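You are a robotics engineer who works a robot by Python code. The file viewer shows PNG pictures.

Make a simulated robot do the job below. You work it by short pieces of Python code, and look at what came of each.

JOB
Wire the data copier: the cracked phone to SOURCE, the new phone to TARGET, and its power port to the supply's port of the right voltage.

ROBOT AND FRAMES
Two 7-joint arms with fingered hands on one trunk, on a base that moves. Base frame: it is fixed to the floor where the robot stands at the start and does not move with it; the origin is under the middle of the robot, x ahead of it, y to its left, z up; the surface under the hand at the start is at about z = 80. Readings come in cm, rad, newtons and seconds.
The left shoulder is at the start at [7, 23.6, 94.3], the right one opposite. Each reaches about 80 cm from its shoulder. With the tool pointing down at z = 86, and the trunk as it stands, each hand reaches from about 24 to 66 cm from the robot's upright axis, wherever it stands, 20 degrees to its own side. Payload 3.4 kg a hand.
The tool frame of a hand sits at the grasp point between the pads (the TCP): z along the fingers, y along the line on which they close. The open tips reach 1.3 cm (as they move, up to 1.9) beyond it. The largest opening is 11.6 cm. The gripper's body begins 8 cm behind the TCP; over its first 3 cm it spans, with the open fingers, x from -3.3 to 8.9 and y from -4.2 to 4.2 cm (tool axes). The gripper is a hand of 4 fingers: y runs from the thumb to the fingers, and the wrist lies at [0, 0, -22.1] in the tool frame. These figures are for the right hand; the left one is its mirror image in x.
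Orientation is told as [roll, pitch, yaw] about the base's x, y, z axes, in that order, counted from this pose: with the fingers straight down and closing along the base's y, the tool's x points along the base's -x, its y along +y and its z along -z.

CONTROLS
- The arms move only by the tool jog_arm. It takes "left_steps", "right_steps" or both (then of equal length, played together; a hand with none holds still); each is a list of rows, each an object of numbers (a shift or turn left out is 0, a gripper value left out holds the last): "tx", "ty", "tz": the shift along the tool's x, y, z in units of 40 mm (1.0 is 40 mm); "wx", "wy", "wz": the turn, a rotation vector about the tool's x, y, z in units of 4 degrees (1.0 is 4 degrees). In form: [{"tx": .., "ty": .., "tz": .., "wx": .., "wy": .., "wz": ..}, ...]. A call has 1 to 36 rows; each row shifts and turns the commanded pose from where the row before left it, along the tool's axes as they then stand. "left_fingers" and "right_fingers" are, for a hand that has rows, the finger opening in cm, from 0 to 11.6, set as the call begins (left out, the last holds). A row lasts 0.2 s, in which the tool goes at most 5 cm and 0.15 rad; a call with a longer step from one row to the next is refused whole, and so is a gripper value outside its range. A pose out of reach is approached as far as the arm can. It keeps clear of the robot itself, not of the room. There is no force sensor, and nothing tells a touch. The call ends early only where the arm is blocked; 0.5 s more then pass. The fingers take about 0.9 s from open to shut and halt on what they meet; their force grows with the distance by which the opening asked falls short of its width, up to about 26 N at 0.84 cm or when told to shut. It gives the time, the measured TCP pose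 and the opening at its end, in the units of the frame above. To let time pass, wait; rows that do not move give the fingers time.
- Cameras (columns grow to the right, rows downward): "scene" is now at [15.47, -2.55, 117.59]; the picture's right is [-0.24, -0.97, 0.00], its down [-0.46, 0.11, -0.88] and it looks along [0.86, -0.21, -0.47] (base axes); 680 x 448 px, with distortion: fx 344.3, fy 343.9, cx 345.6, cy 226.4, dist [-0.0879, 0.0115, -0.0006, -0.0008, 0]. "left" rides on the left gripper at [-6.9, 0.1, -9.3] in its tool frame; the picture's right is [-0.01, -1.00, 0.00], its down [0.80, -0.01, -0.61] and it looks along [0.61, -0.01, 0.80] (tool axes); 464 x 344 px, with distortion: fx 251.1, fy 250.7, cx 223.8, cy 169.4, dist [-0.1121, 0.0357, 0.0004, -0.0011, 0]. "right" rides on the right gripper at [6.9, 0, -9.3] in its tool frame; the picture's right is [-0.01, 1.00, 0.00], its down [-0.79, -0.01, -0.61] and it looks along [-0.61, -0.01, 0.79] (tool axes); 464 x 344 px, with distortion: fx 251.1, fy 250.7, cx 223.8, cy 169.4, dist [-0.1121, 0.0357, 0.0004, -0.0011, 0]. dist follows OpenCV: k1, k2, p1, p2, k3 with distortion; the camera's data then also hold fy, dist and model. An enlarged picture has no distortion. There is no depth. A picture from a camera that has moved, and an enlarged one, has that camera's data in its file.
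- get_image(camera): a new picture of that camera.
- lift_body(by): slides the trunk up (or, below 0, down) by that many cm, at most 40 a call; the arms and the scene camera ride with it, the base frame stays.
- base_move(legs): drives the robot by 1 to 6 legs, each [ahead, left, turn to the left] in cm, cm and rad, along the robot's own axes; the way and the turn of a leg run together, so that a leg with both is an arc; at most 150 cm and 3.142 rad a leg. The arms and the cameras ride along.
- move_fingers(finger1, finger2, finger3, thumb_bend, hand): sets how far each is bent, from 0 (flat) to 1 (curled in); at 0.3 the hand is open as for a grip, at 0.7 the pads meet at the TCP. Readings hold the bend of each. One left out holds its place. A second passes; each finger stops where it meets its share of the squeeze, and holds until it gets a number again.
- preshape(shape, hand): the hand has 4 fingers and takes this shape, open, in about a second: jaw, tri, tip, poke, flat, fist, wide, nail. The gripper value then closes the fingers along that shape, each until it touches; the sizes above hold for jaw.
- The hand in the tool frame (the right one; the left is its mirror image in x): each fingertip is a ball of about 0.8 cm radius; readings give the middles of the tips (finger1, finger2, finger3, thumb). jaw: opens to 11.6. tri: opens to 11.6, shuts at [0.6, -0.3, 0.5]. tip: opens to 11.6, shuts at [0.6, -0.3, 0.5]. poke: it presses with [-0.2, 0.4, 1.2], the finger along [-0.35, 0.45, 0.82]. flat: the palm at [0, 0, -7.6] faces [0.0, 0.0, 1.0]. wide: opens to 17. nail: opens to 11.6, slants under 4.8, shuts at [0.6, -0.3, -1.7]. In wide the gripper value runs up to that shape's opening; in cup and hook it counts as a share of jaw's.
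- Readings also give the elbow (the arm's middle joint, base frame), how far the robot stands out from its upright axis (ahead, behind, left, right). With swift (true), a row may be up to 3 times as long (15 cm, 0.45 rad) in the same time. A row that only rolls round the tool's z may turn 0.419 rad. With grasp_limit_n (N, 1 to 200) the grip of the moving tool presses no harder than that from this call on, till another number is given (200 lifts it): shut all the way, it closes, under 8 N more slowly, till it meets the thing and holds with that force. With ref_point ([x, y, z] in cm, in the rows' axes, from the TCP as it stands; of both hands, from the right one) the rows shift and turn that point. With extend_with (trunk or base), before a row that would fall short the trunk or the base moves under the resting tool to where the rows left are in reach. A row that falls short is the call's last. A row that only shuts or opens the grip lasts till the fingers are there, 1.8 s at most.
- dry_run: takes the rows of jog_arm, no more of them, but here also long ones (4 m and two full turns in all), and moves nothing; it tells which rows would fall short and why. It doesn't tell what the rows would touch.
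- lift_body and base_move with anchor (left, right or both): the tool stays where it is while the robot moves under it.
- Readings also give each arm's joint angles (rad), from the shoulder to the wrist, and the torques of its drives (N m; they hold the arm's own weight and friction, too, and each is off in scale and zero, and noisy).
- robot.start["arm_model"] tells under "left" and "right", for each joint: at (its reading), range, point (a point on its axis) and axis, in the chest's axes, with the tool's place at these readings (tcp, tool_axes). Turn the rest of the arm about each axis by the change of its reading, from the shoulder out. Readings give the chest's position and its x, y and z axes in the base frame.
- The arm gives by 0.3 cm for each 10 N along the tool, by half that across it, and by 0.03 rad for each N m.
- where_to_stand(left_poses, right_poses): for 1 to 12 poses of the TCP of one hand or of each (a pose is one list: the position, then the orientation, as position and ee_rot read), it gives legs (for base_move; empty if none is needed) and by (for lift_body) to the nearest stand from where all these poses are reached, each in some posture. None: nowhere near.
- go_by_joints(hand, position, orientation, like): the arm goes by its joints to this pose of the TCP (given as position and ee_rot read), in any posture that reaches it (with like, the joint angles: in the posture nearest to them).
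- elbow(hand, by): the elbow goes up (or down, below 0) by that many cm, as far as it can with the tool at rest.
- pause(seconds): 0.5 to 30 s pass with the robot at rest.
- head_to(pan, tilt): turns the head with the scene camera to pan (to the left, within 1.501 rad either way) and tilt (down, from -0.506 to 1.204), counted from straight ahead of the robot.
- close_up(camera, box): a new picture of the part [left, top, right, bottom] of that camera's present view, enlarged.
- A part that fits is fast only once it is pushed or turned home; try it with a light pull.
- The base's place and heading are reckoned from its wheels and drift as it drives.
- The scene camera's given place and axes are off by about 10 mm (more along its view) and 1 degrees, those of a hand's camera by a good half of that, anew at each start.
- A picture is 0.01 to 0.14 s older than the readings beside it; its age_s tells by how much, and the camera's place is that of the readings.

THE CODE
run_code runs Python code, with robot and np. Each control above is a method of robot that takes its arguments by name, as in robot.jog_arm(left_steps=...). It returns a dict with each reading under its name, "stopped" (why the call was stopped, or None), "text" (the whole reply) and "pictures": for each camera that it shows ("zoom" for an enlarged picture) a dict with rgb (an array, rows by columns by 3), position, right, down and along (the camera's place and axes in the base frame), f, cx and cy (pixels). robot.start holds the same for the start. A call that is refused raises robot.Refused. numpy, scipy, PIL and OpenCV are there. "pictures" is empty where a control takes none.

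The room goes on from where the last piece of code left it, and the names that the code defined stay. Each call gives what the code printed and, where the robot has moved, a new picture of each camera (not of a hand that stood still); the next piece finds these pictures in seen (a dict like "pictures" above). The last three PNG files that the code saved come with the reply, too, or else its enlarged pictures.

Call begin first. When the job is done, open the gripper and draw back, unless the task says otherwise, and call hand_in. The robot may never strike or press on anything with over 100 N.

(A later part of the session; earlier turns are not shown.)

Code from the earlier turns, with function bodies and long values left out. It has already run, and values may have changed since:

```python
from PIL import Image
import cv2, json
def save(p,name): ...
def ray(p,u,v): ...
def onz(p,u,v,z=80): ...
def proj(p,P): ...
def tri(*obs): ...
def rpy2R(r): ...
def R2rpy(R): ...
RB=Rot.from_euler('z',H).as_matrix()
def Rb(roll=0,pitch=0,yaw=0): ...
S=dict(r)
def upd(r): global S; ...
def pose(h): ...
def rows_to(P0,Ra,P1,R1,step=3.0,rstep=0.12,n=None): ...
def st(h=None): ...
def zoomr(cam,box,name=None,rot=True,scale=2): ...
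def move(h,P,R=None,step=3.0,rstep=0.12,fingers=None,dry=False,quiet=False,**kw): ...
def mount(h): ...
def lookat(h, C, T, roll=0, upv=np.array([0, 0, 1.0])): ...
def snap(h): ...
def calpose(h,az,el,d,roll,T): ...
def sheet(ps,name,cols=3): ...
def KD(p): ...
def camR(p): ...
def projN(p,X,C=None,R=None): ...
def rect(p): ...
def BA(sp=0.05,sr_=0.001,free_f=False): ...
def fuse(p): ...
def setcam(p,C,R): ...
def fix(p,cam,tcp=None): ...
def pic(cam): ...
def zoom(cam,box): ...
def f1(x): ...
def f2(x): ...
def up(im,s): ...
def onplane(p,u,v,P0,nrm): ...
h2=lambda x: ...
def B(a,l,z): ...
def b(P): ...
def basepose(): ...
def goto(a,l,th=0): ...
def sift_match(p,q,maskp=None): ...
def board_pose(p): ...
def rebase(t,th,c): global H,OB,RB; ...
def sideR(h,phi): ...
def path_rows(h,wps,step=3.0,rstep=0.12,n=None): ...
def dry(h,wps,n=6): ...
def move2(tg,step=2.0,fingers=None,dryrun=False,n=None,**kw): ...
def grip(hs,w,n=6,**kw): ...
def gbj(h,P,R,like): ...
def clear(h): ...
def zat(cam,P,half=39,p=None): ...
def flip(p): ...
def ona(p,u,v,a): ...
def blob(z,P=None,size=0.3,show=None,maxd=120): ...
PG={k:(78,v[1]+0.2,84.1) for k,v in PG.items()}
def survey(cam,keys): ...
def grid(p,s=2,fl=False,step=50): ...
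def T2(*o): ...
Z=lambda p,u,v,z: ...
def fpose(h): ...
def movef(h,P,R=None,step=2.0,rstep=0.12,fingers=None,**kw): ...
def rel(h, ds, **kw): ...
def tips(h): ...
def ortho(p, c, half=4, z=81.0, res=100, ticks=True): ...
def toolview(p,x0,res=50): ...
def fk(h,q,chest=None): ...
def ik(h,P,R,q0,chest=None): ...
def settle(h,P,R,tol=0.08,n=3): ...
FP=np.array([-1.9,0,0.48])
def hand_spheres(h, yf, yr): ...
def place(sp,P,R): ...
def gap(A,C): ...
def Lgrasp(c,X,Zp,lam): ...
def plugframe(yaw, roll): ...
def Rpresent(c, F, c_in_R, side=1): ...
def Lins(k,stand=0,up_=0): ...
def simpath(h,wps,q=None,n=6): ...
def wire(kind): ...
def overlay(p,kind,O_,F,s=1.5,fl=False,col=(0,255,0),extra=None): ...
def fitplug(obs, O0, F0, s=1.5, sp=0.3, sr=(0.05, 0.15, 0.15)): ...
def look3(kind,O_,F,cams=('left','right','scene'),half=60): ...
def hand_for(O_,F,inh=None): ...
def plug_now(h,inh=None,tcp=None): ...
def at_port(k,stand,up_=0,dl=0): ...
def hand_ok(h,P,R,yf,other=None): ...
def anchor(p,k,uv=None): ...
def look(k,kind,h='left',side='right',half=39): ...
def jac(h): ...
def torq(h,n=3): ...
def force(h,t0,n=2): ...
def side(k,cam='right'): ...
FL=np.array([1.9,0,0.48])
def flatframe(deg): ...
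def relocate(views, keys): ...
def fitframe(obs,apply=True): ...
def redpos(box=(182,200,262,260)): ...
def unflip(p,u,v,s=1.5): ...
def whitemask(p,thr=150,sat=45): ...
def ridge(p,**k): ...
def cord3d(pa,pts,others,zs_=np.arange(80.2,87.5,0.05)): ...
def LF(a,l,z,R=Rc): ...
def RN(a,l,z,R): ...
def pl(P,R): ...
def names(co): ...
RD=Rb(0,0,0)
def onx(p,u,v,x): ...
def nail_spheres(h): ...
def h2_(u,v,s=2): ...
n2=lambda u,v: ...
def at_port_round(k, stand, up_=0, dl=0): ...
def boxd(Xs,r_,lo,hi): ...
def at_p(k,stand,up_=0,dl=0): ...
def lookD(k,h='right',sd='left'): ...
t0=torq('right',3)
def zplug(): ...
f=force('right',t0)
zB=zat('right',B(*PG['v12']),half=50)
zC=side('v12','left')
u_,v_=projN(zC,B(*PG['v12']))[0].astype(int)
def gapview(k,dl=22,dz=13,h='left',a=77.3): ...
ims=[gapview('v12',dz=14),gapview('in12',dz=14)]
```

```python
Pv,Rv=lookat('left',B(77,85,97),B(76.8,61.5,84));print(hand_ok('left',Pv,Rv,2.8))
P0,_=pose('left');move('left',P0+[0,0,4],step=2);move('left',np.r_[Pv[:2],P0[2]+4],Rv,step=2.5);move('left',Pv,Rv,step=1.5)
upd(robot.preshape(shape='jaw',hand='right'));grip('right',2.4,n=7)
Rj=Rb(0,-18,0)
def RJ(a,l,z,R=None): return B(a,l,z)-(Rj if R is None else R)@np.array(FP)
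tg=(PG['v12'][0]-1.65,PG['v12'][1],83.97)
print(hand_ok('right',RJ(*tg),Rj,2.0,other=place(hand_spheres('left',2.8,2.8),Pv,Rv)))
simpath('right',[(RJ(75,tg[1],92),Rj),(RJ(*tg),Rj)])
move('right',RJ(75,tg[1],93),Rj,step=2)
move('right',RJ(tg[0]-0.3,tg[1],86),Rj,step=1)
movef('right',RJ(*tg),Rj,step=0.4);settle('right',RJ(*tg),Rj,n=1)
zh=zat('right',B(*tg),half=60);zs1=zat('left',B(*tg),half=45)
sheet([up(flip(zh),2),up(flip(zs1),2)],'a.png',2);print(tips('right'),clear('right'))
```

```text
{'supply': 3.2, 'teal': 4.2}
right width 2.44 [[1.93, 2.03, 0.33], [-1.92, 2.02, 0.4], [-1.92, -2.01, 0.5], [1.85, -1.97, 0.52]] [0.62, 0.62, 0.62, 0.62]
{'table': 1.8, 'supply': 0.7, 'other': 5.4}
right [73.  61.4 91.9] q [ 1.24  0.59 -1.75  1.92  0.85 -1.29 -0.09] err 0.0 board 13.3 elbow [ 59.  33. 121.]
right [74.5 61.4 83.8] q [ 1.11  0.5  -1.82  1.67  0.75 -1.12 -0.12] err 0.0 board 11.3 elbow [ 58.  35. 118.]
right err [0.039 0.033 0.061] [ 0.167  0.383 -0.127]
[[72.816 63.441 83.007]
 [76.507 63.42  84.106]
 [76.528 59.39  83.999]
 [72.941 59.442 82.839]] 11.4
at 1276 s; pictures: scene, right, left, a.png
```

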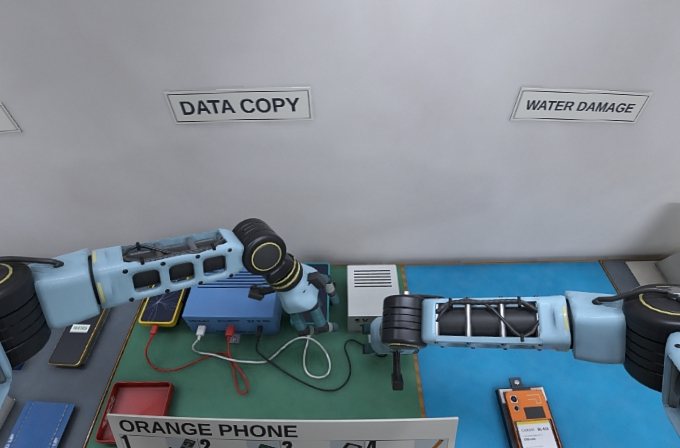

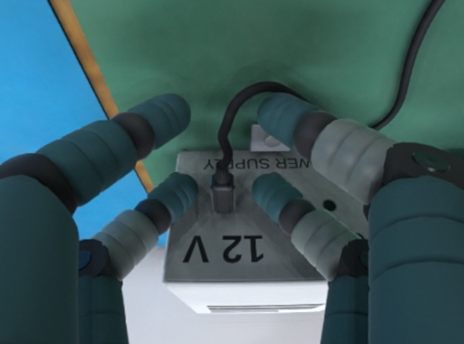

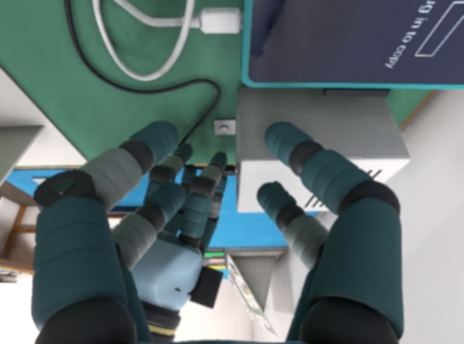

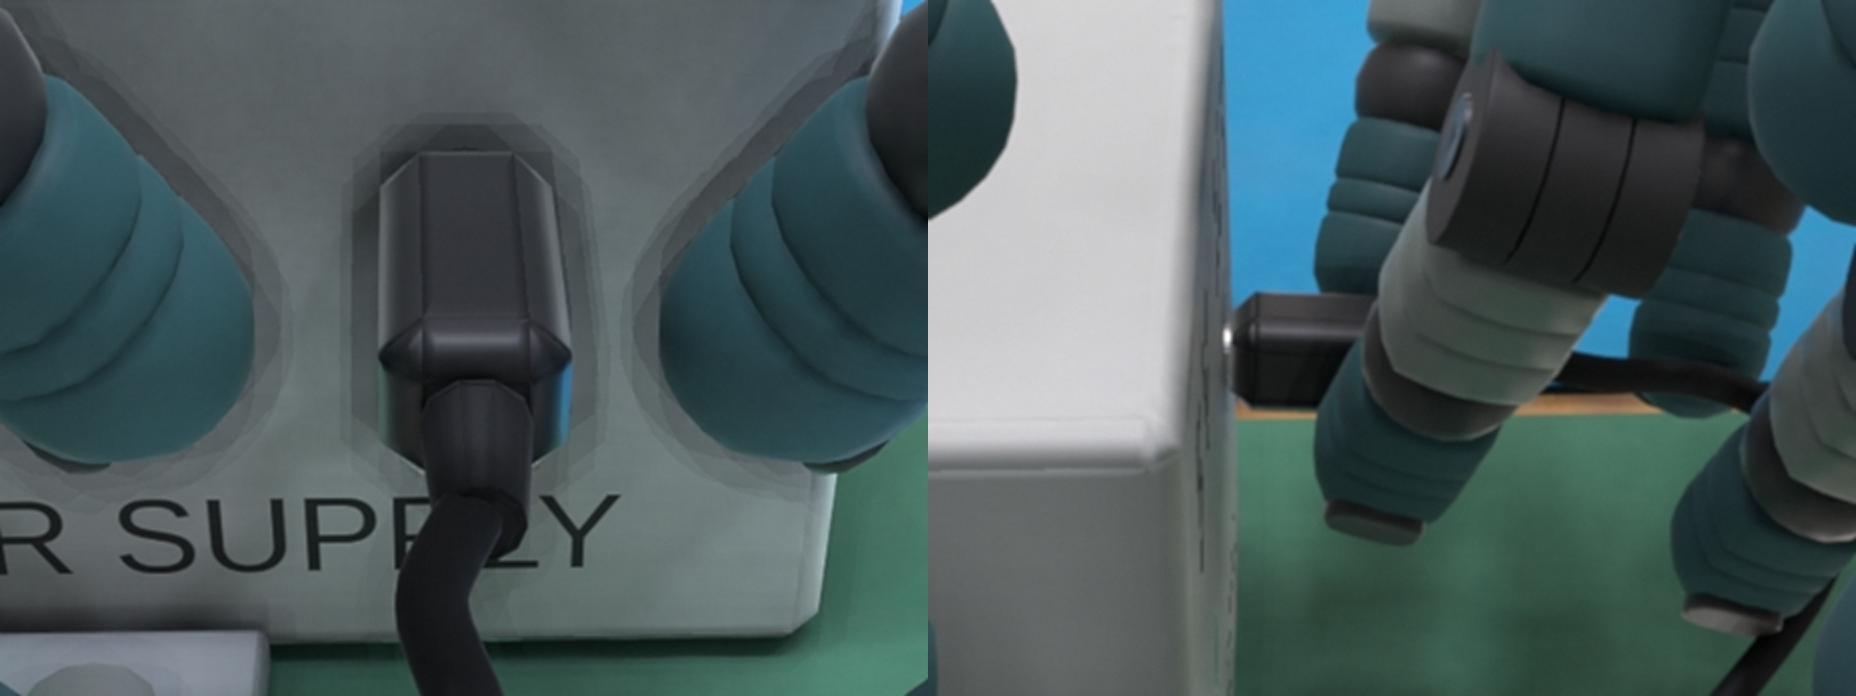

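```python
rel('right',[(-0.02,-0.1,-0.08)])
t0=torq('right',3)
def gapim():
    z=zat('left',B(*PG['v12'])-RB[:,0]*0.8,half=39);u_,v_=projN(z,B(*PG['v12']))[0].astype(int)
    return up((255*(z['rgb'][v_-55:v_+55,u_-60:u_+25]/255.)**0.6).astype(np.uint8),5.5)
ims=[gapim()]
grip('right',0,n=8,grasp_limit_n=8);f=force('right',t0)
upd(robot.jog_arm(right_steps=[{'tx':0}]*4,grasp_limit_n=200));f=force('right',t0);print(S['right_fingertips'])
ims.append(gapim())
for i in range(7):
    rel('right',[(0.16,-0.01*np.clip(f[1],-2,2),0.0)]);f=force('right',t0)
    if f[0]>17.5: break
ims.append(gapim())
for i in range(6):
    if f[0]<1.5: break
    rel('right',[(-min(0.25,f[0]/25),0,0)]);f=force('right',t0)
ims.append(gapim())
sheet(ims,'a.png',4)
```

```text
right width 0.02 [[1.88, 0.78, 0.63], [-1.88, 1.25, 0.44], [-1.81, -0.97, 0.35], [1.86, -0.15, 0.6]] [0.69, 0.68, 0.69, 0.7]
push N [-0.3 -0.3  0.6] dtau [ 0.13  0.1  -0.03  0.05  0.02 -0.07 -0.01]
push N [-0.5 -0.6  0.6] dtau [ 0.06  0.26 -0.06 -0.01  0.06 -0.12  0.01]
[[1.88, 0.78, 0.63], [-1.95, 1.05, 0.36], [-1.81, -0.97, 0.35], [1.91, -0.07, 0.52]]
push N [ 2.2  1.2 -0.1] dtau [ 1.09 -0.41  0.53 -0.21 -0.41  0.31 -0.04]
push N [4.4 0.5 2.6] dtau [ 3.6  -0.01  1.29 -0.72 -1.    0.27 -0.03]
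push N [6.5 0.5 3.8] dtau [ 5.22  0.34  1.88 -1.13 -1.48  0.37 -0.04]
push N [10.2  0.8  4. ] dtau [ 7.27  0.7   2.58 -1.92 -2.22  0.59 -0.04]
push N [12.7  1.   4.6] dtau [ 8.88  0.84  3.12 -2.43 -2.74  0.75 -0.05]
push N [14.7  1.   6.3] dtau [10.73  1.08  3.78 -2.78 -3.22  0.86 -0.04]
push N [18.9  0.7  9.2] dtau [14.24  1.57  5.01 -3.63 -4.19  1.01 -0.05]
push N [16.2  1.1  6.1] dtau [11.41  1.26  3.97 -3.14 -3.5   0.93 -0.05]
push N [11.7 -0.5  4.5] dtau [ 8.23  1.78  2.69 -2.62 -2.56  0.4  -0.02]
push N [ 6.9 -1.1  2.5] dtau [ 4.72  1.61  1.42 -1.8  -1.54  0.05 -0.01]
push N [ 2.5 -1.4  0.8] dtau [ 1.62  1.33  0.26 -0.9  -0.58 -0.18  0.  ]
push N [-0.7 -2.3 -0.7] dtau [-0.71  1.38 -0.74 -0.57  0.11 -0.51  0.03]
at 1302 s; pictures: scene, right, a.png
```

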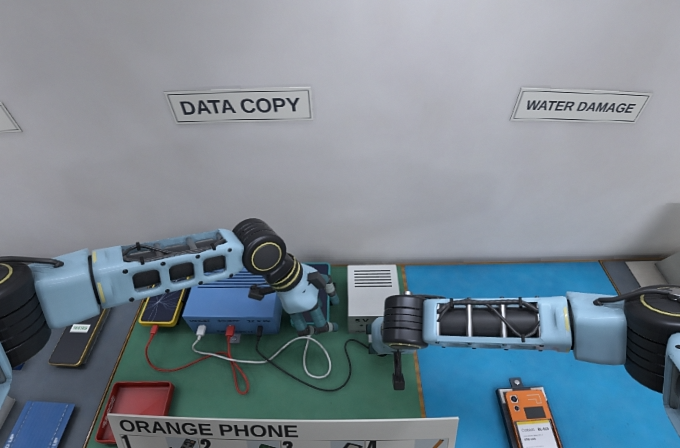

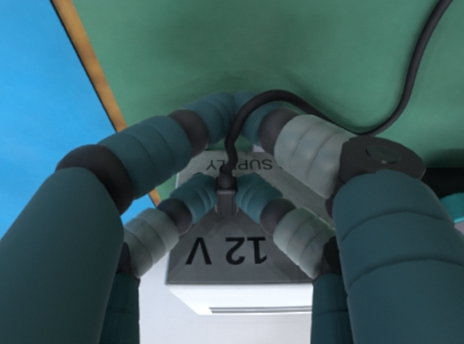

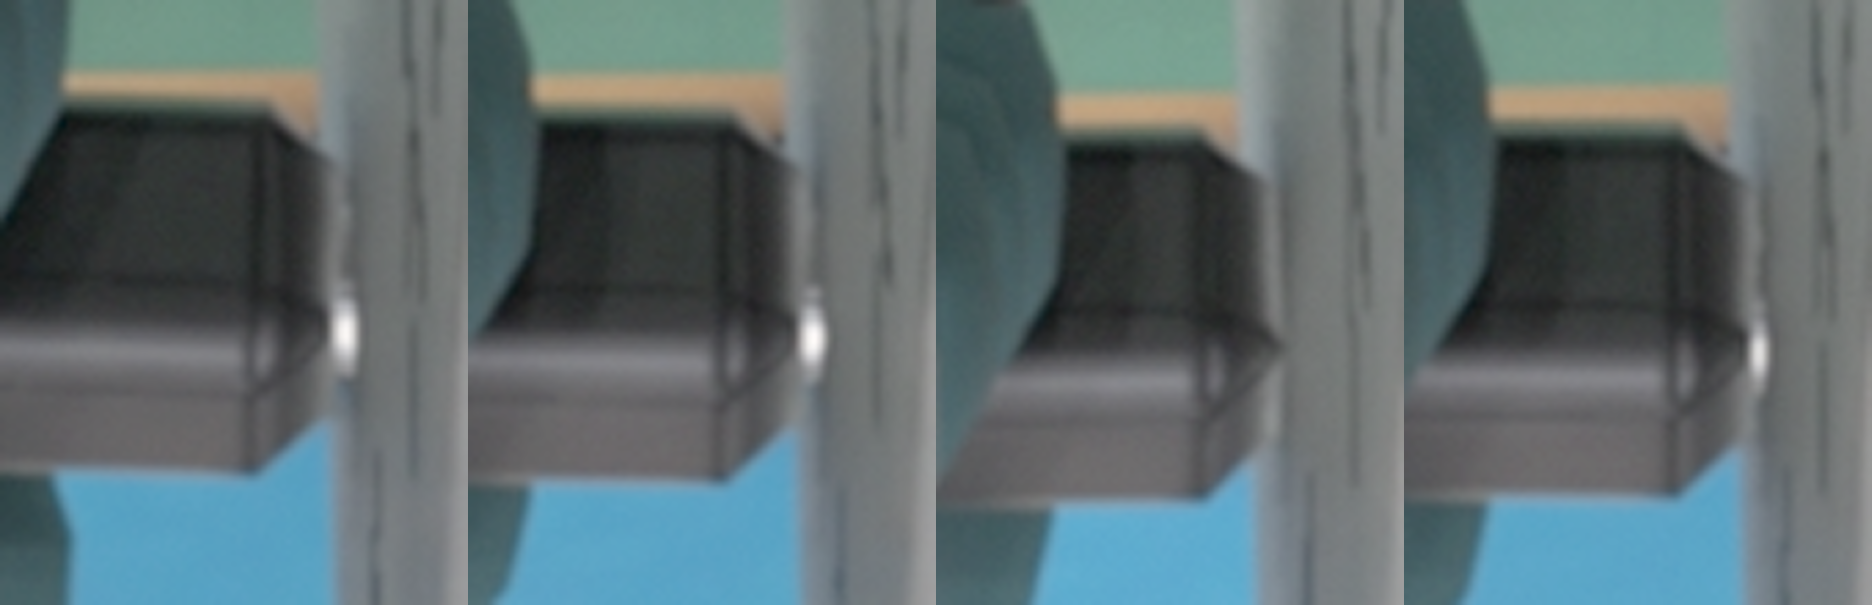

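```python
ims=[]
rel('right',[(-0.12,0.05,0)]);f=force('right',t0)
ims.append(gapim())
rel('right',[(0.15,0,0)]);f=force('right',t0)
grip('right',2.8,n=6)
ims.append(gapim())
rel('right',[(-0.1,0,0.5)]*4)
pr=pic('right')
rel('right',[(-0.25,0,1.2)]*4)
upd(robot.pause(seconds=0.5))
ims.append(gapim())
move('right',RJ(73,54,100),Rj,step=2)
sheet(ims,'a.png',3)
ims=[]
for k,dl,dz in [('v12',22,14),('teal',22,14.3),('in12',22,14.3),('src',22,14.3),('tgt',22,14.3),('crk',22,14.3)]:
    Pv,Rv=lookat('left',B(77.3,PG[k][1]+dl,84+dz),B(77.3,PG[k][1],84))
    print(k,b(Pv),hand_ok('left',Pv,Rv,2.8));simpath('left',[(Pv,Rv)])
```

```text
push N [-4.3 -0.8 -3.2] dtau [-3.74  0.16 -1.52  0.51  0.99 -0.36  0.01]
push N [-1.5 -0.1 -2.6] dtau [-2.08  0.15 -0.75  0.12  0.43 -0.09 -0.  ]
right width 2.85 [[1.93, 2.29, 0.55], [-1.92, 2.18, 0.4], [-1.91, -2.15, 0.44], [1.9, -2.22, 0.47]] [0.6, 0.6, 0.6, 0.6]
v12 [77.09  72.781 91.648] {'supply': 3.0, 'teal': 4.6}
left [77.1 72.8 91.6] q [ 1.25  0.51 -1.69  1.49  1.51 -0.99 -2.19] err 0.0 board 15.7 elbow [ 60. 104. 122.]
teal [77.09  89.198 91.846] {'copier': 1.8}
left [77.1 89.2 91.8] q [ 1.23  0.92 -1.66  1.6   1.64 -1.01 -2.55] err 0.0 board 15.7 elbow [ 54. 113. 124.]
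in12 [77.09  99.547 91.846] {'copier': 1.8}
left [77.1 99.5 91.8] q [ 1.2   1.09 -1.62  1.49  1.77 -1.06 -2.86] err 0.0 board 15.8 elbow [ 51. 116. 125.]
src [ 77.09  105.711  91.846] {'copier': 3.1, 'crk': 4.8}
left [ 77.1 105.7  91.8] q [ 0.75  1.09 -0.98  1.38  1.59 -1.29 -3.  ] err 0.37 board 15.8 elbow [ 48. 116. 120.]
tgt [ 77.09  111.92   91.846] {'crk': 4.8}
left [ 77.1 111.9  91.8] q [ 0.75  1.16 -0.98  1.35  1.57 -1.27 -3.  ] err 2.74 board 15.8 elbow [ 47. 117. 122.]
crk [ 77.09  122.301  91.846] {}
left [ 77.1 122.3  91.8] q [ 0.87  1.26 -1.16  1.26  1.57 -1.19 -3.  ] err 6.91 board 16.0 elbow [ 46. 118. 124.]
at 1312 s; pictures: scene, right, a.png
```

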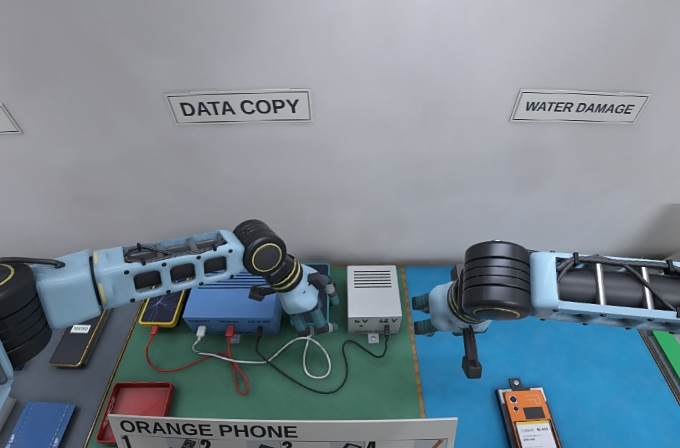

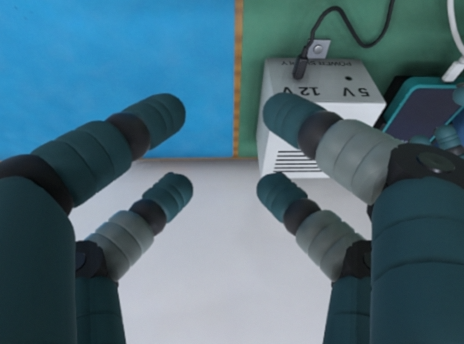

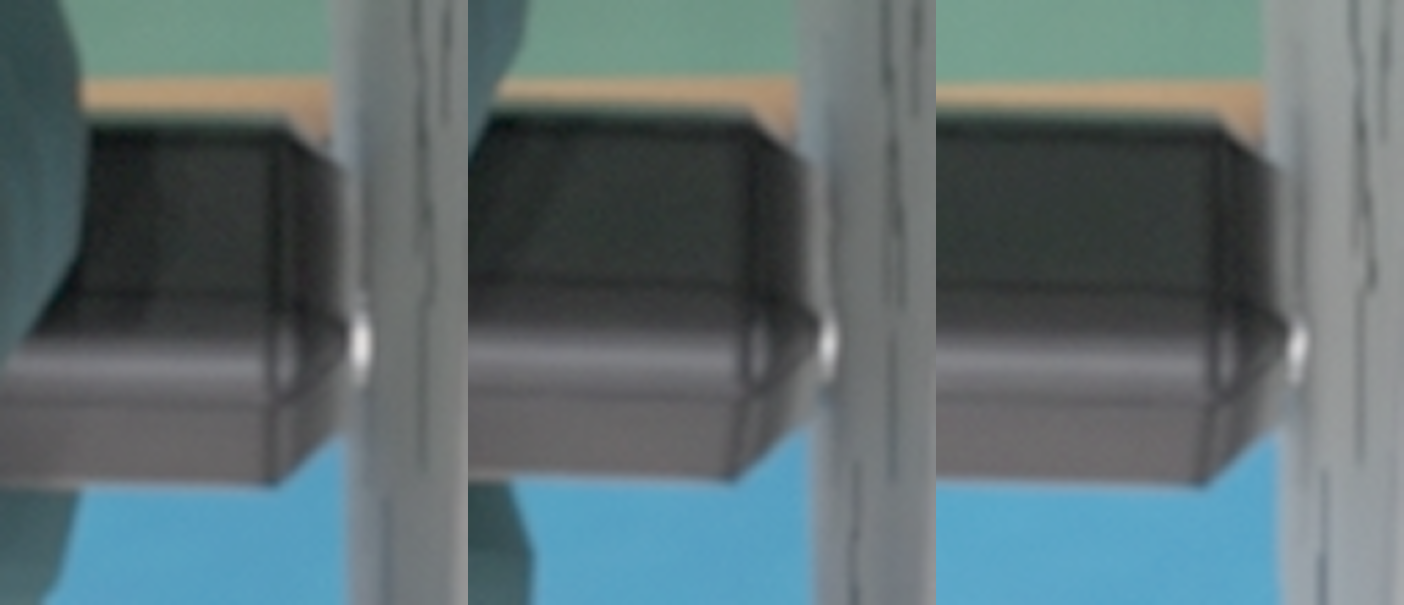

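```python
def gapshot(k,h='left'):
    z=zat(h,B(*PG[k])-RB[:,0]*0.6,half=39);u_,v_=projN(z,B(*PG[k]))[0].astype(int)
    d=np.linalg.norm(z['position']-B(*PG[k]));sc=z['f']/d
    hw=int(sc*1.1);pad=cv2.copyMakeBorder(z['rgb'],200,200,200,200,cv2.BORDER_CONSTANT)
    im=pad[200+v_-hw:200+v_+hw,200+u_-int(1.5*hw):200+u_+int(0.5*hw)]
    im=cv2.resize((255*(im/255.)**0.75).astype(np.uint8),(620,620),interpolation=cv2.INTER_CUBIC).copy()
    cv2.putText(im,k+' (bar 1 mm)',(10,30),0,0.9,(255,255,0),2);cv2.line(im,(10,50),(10+int(620/22),50),(255,255,0),4)
    return im
ims=[]
P0,_=pose('left');move('left',P0+[0,0,4],step=2)
for C,T,ks_ in [((77.4,90,102),(77.4,79,84),['teal','in12']),((77.4,106,102),(77.4,96,84),['src','tgt']),((77.4,116,102),(77.4,106,84),['crk'])]:
    Pv,Rv=lookat('left',B(*C),B(*T));ok=hand_ok('left',Pv,Rv,2.8);print(b(Pv),ok)
    if min(list(ok.values())+[9])<1.5 or not dry('left',[(Pv,Rv)],n=8): continue
    move('left',Pv,Rv,step=2);upd(robot.pause(seconds=0.7));print(clear('left'))
    ims+=[gapshot(k) for k in ks_]
sheet(ims,'a.png',3)
```

```text
[77.19  83.283 91.636] {'copier': 2.4, 'teal': 5.0}
left every row is in reach
19.1
[77.19  99.719 91.367] {'copier': 1.6}
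left every row is in reach
18.8
[ 77.19  109.719  91.367] {'copier': 3.8, 'crk': 4.6}
left every row is in reach
20.7
at 1321 s; pictures: scene, left, a.png
```

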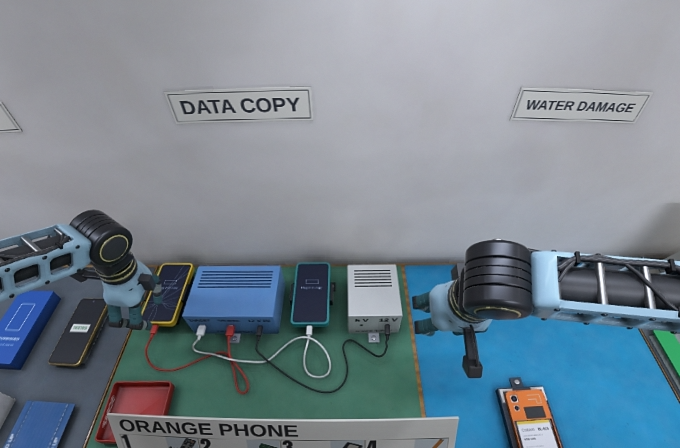

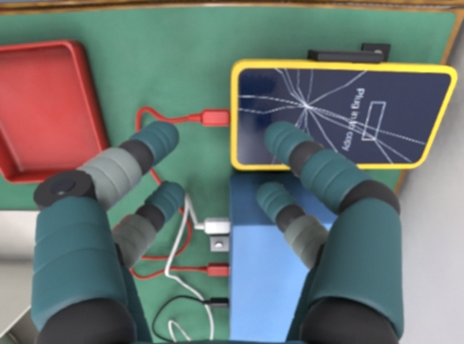

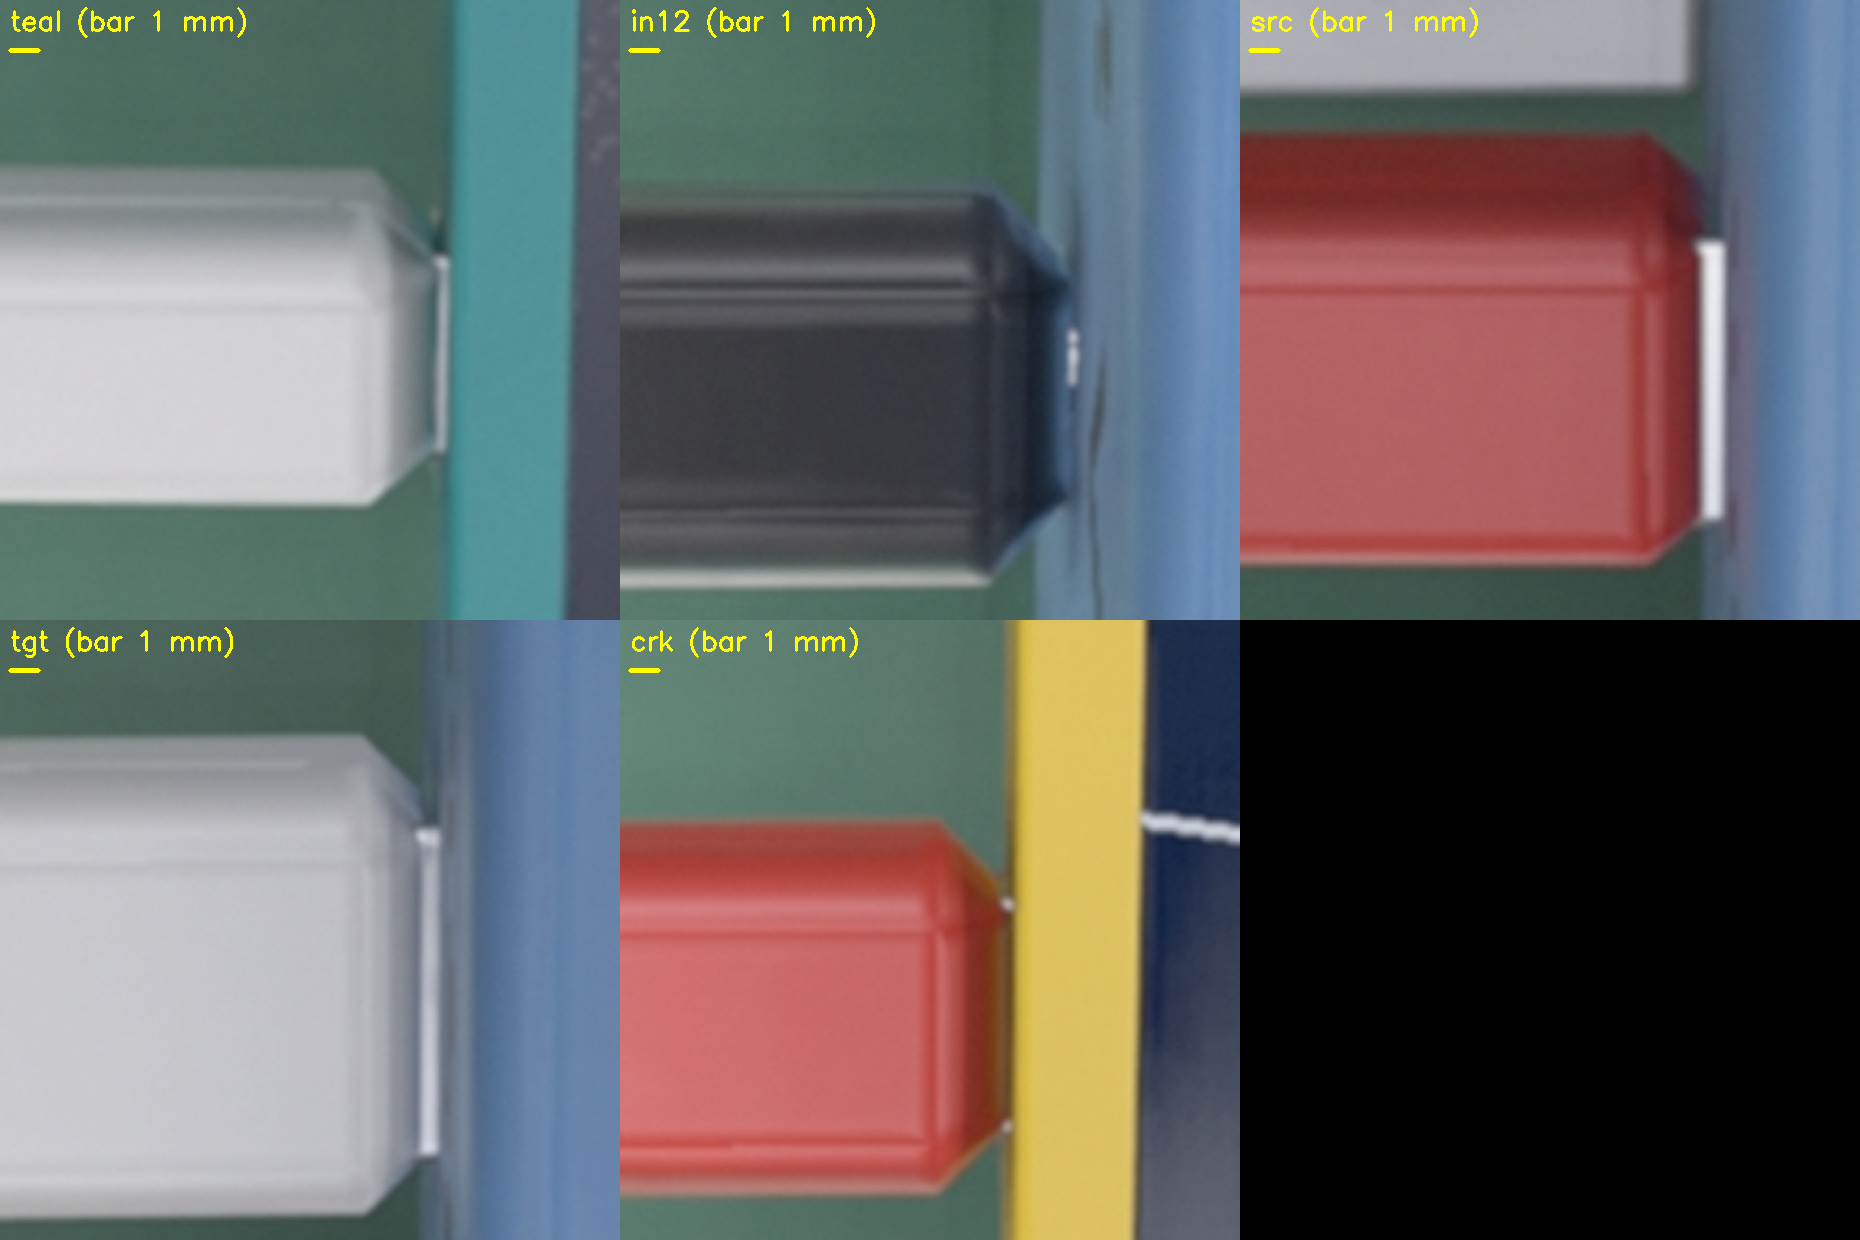

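```python
Rl=Rb(0,20,180)
def LJ(a,l,z): return B(a,l,z)-Rl@np.array(FL)
Pv,Rv=lookat('right',B(76.5,72,97),B(77,97,84));print(b(Pv),hand_ok('right',Pv,Rv,2.8,other=place(hand_spheres('left',2.3,2.3),LJ(76.4,94.1,84),Rl)))
simpath('right',[(Pv+[0,0,8],Rv),(Pv,Rv)]);okr=dry('right',[(Pv+[0,0,8],Rv),(Pv,Rv)],n=8)
tg=(76.45,94.12,84.0)
print(hand_ok('left',LJ(*tg),Rl,2.3));simpath('left',[(LJ(74.5,100,96),Rl),(LJ(*tg),Rl)])
if okr:
    move('right',Pv+[0,0,8],Rv,fingers=4);move('right',Pv,Rv,step=1.5);print(clear('right'))
P0,_=pose('left');move('left',P0+[0,0,5],step=2)
move('left',LJ(74.5,97,96),Rl,fingers=3.0)
move('left',LJ(tg[0]-0.3,tg[1],86.5),Rl,step=1.2)
movef('left',LJ(*tg),Rl,step=0.4);settle('left',LJ(*tg),Rl,n=1)
zh=zat('left',B(*tg),half=60);zs1=zat('right',B(*tg),half=45)
sheet([up(flip(zh),2),up(flip(zs1),2)],'a.png',2);print(tips('left'),clear('left'))
```

```text
[76.663 80.549 92.189] {'copier': 4.3, 'teal': 5.0}
right [ 76.7  80.5 100.2] q [ 1.33  0.18 -1.56  1.36  1.53 -1.08 -2.  ] err 0.0 board 14.6 elbow [ 63.  44. 123.]
right [76.7 80.5 92.2] q [ 1.2   0.12 -1.63  1.22  1.48 -0.95 -2.1 ] err 0.0 board 16.6 elbow [ 62.  46. 120.]
right every row is in reach
{'table': 1.7, 'copier': 0.8}
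left [ 72.6 100.   95.8] q [ 1.37  1.37 -1.81  2.17  0.97 -1.02 -0.58] err 0.0 board 13.6 elbow [ 44. 120. 127.]
left [74.5 94.1 83.8] q [ 1.14  0.98 -1.88  1.84  0.7  -0.88 -0.3 ] err 0.0 board 8.9 elbow [ 52. 115. 122.]
16.8
left err [ 0.085 -0.138 -0.007] [0.083 0.018 0.326]
[[72.939 91.664 82.709]
 [76.604 91.783 84.01 ]
 [76.54  96.273 84.035]
 [72.965 96.195 82.777]] 8.8
at 1337 s; pictures: scene, right, left, a.png
```

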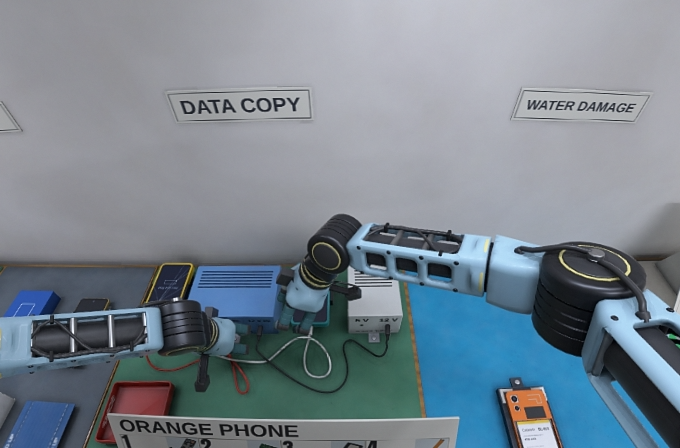

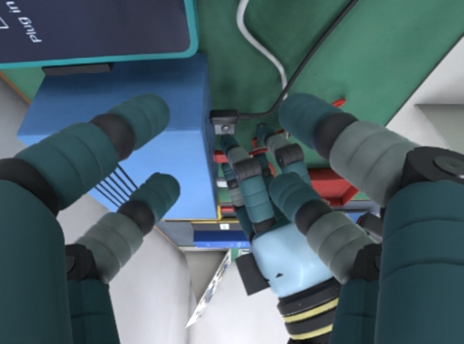

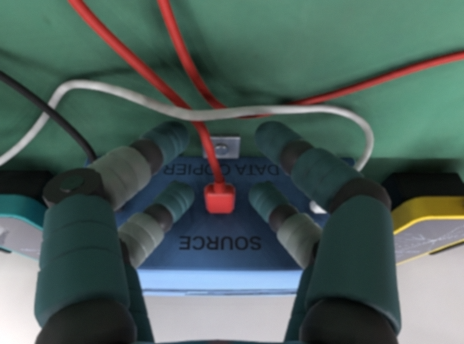

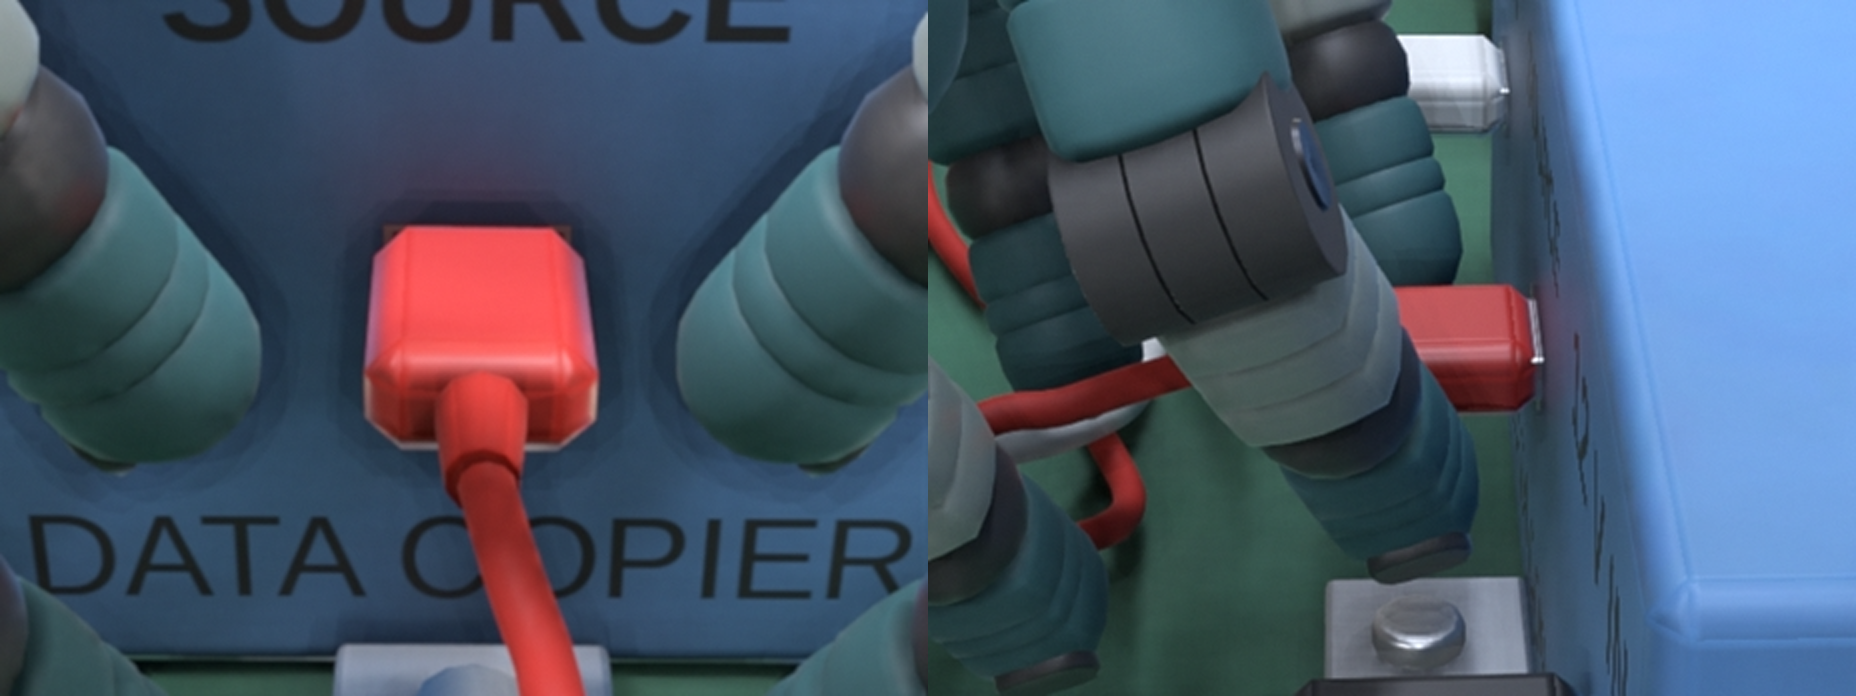

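```python
def gapim2(k,cam):
    z=zat(cam,B(*PG[k])-RB[:,0]*0.6,half=39);u_,v_=projN(z,B(*PG[k]))[0].astype(int)
    im=z['rgb'][v_-55:v_+55,u_-25:u_+45] if cam=='right' else z['rgb'][v_-55:v_+55,u_-45:u_+25]
    return up((255*(im/255.)**0.75).astype(np.uint8),5.5)
def repush(h,k,cam,top=17):
    t0=torq(h,3);ims=[gapim2(k,cam)]
    grip(h,0,n=8,grasp_limit_n=8);f=force(h,t0)
    upd(robot.jog_arm(**{h+'_steps':[{'tx':0}]*4},grasp_limit_n=200));f=force(h,t0);print(S[h+'_fingertips'])
    for i in range(9):
        rel(h,[(0.16,-0.01*np.clip(f[1],-2,2),0.0)]);f=force(h,t0)
        if f[0]>top: break
    ims.append(gapim2(k,cam))
    for i in range(7):
        if f[0]<1.5: break
        rel(h,[(-min(0.25,f[0]/25),0,0)]);f=force(h,t0)
    ims.append(gapim2(k,cam))
    d=max(0.0,(f[0]+3)/25);rel(h,[(-d,0,0)]);f=force(h,t0)
    ims.append(gapim2(k,cam))
    rel(h,[(max(0,-f[0])/25+0.02,0,0)]);f=force(h,t0)
    grip(h,3.0,n=6);ims.append(gapim2(k,cam))
    sheet(ims,'a.png',5)
rel('left',[(-0.08,-0.08,0)])
repush('left','src','right')
```

```text
left width 0.0 [[-1.86, 0.8, 0.64], [1.95, 1.37, 0.56], [1.95, -1.4, 0.54], [-1.9, -0.25, 0.51]] [0.69, 0.66, 0.66, 0.7]
push N [-0.2  0.4  0.7] dtau [-0.12  0.39  0.2   0.02 -0.08 -0.06  0.02]
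push N [-0.3 -0.   0.8] dtau [ 0.03  0.24  0.29  0.14  0.03  0.06 -0.  ]
[[-1.92, 0.69, 0.56], [1.81, 1.29, 0.42], [1.9, -1.24, 0.39], [-1.9, -0.22, 0.6]]
push N [ 2.  -1.8  0.2] dtau [ 0.86 -1.15  1.11  0.37 -0.34  0.44 -0.06]
push N [ 7.4 -1.  -2.7] dtau [ 1.92 -0.48  2.44 -1.4  -1.07  0.55 -0.07]
push N [10.2 -1.2 -3.5] dtau [ 2.64 -0.67  3.36 -1.9  -1.53  0.72 -0.06]
push N [12.6 -1.5 -3.9] dtau [ 3.52 -0.97  4.09 -2.26 -1.95  0.88 -0.04]
push N [15.  -1.6 -3.2] dtau [ 4.89 -1.02  5.24 -2.74 -2.35  1.04 -0.04]
push N [19.7 -1.8 -4. ] dtau [ 6.28 -1.28  7.12 -3.67 -3.14  1.3  -0.05]
push N [15.   0.2 -3.8] dtau [ 4.71  0.22  4.82 -3.54 -2.35  0.74 -0.  ]
push N [ 9.4 -0.7 -1. ] dtau [ 3.23 -0.46  3.69 -1.71 -1.6   0.59 -0.06]
push N [ 3.6 -0.6 -0.4] dtau [ 1.01 -0.76  1.84 -0.54 -0.59  0.18 -0.03]
push N [ 1.1 -0.7  0.7] dtau [ 0.65 -0.57  0.86  0.07 -0.17  0.16 -0.07]
push N [-2.5 -0.3  0.5] dtau [-0.95  0.01 -0.66  0.7   0.4  -0.02 -0.01]
push N [-2.6 -0.2  0.7] dtau [-0.9  -0.08 -0.63  0.68  0.45 -0.06 -0.03]
left width 3.08 [[-1.85, 2.36, 0.34], [1.93, 2.36, 0.44], [1.88, -2.38, 0.39], [-1.9, -2.35, 0.48]] [0.6, 0.6, 0.59, 0.6]
at 1364 s; pictures: scene, a.png
```

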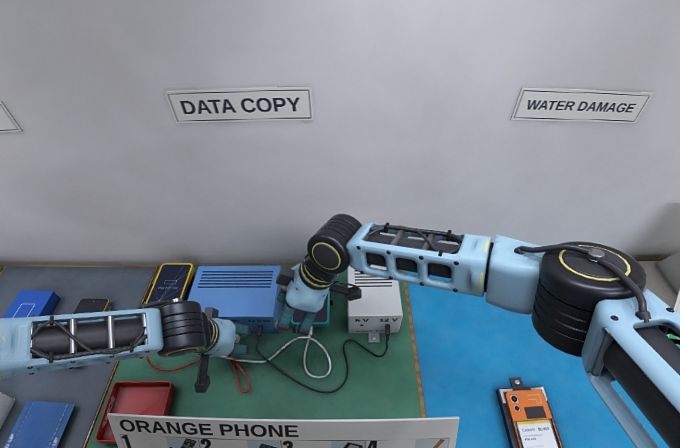

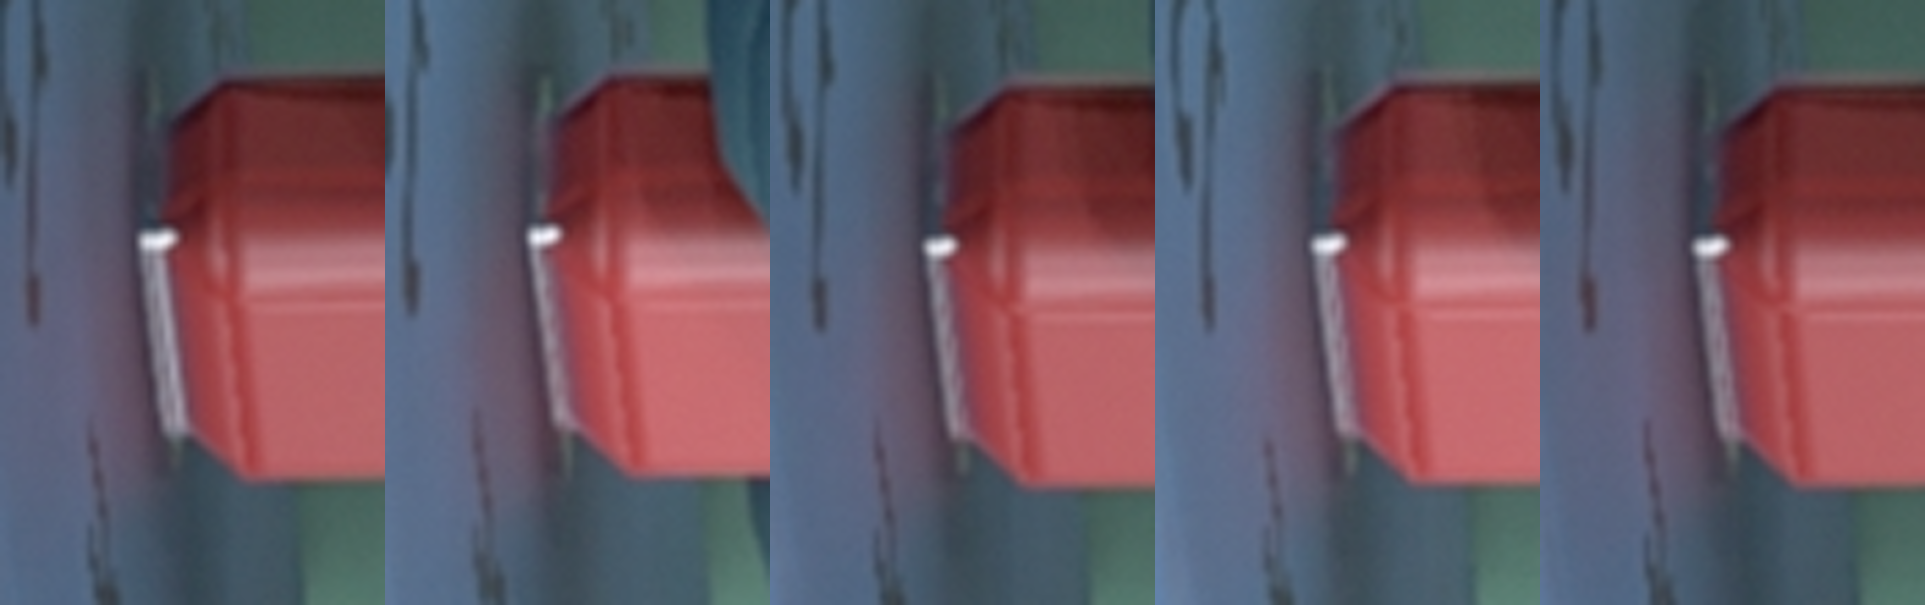

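```python
rel('left',[(-0.05,0,0.5)]*4);pl_=pic('left')
rel('left',[(-0.2,0,1.2)]*3)
lsrc=tips('left')[1:3,1].mean();print(lsrc)
tg=(76.42,lsrc+6.21,84.0)
move('left',LJ(tg[0]-0.8,tg[1],89.5),Rl,step=1.5)
move('left',LJ(tg[0]-0.3,tg[1],86.5),Rl,step=1)
movef('left',LJ(*tg),Rl,step=0.4);settle('left',LJ(*tg),Rl,n=1)
zh=zat('left',B(*tg),half=60);zs1=zat('right',B(*tg),half=45)
sheet([up(flip(zh),2),up(flip(zs1),2)],'a.png',2);print(tips('left'),clear('left'))
```

```text
94.07206367122023
left err [ 0.069 -0.112  0.005] [ 0.323  0.244 -0.205]
[[ 72.905  97.822  82.847]
 [ 76.496  97.802  84.031]
 [ 76.449 102.542  84.088]
 [ 72.922 102.532  82.725]] 10.3
at 1373 s; pictures: scene, left, a.png
```

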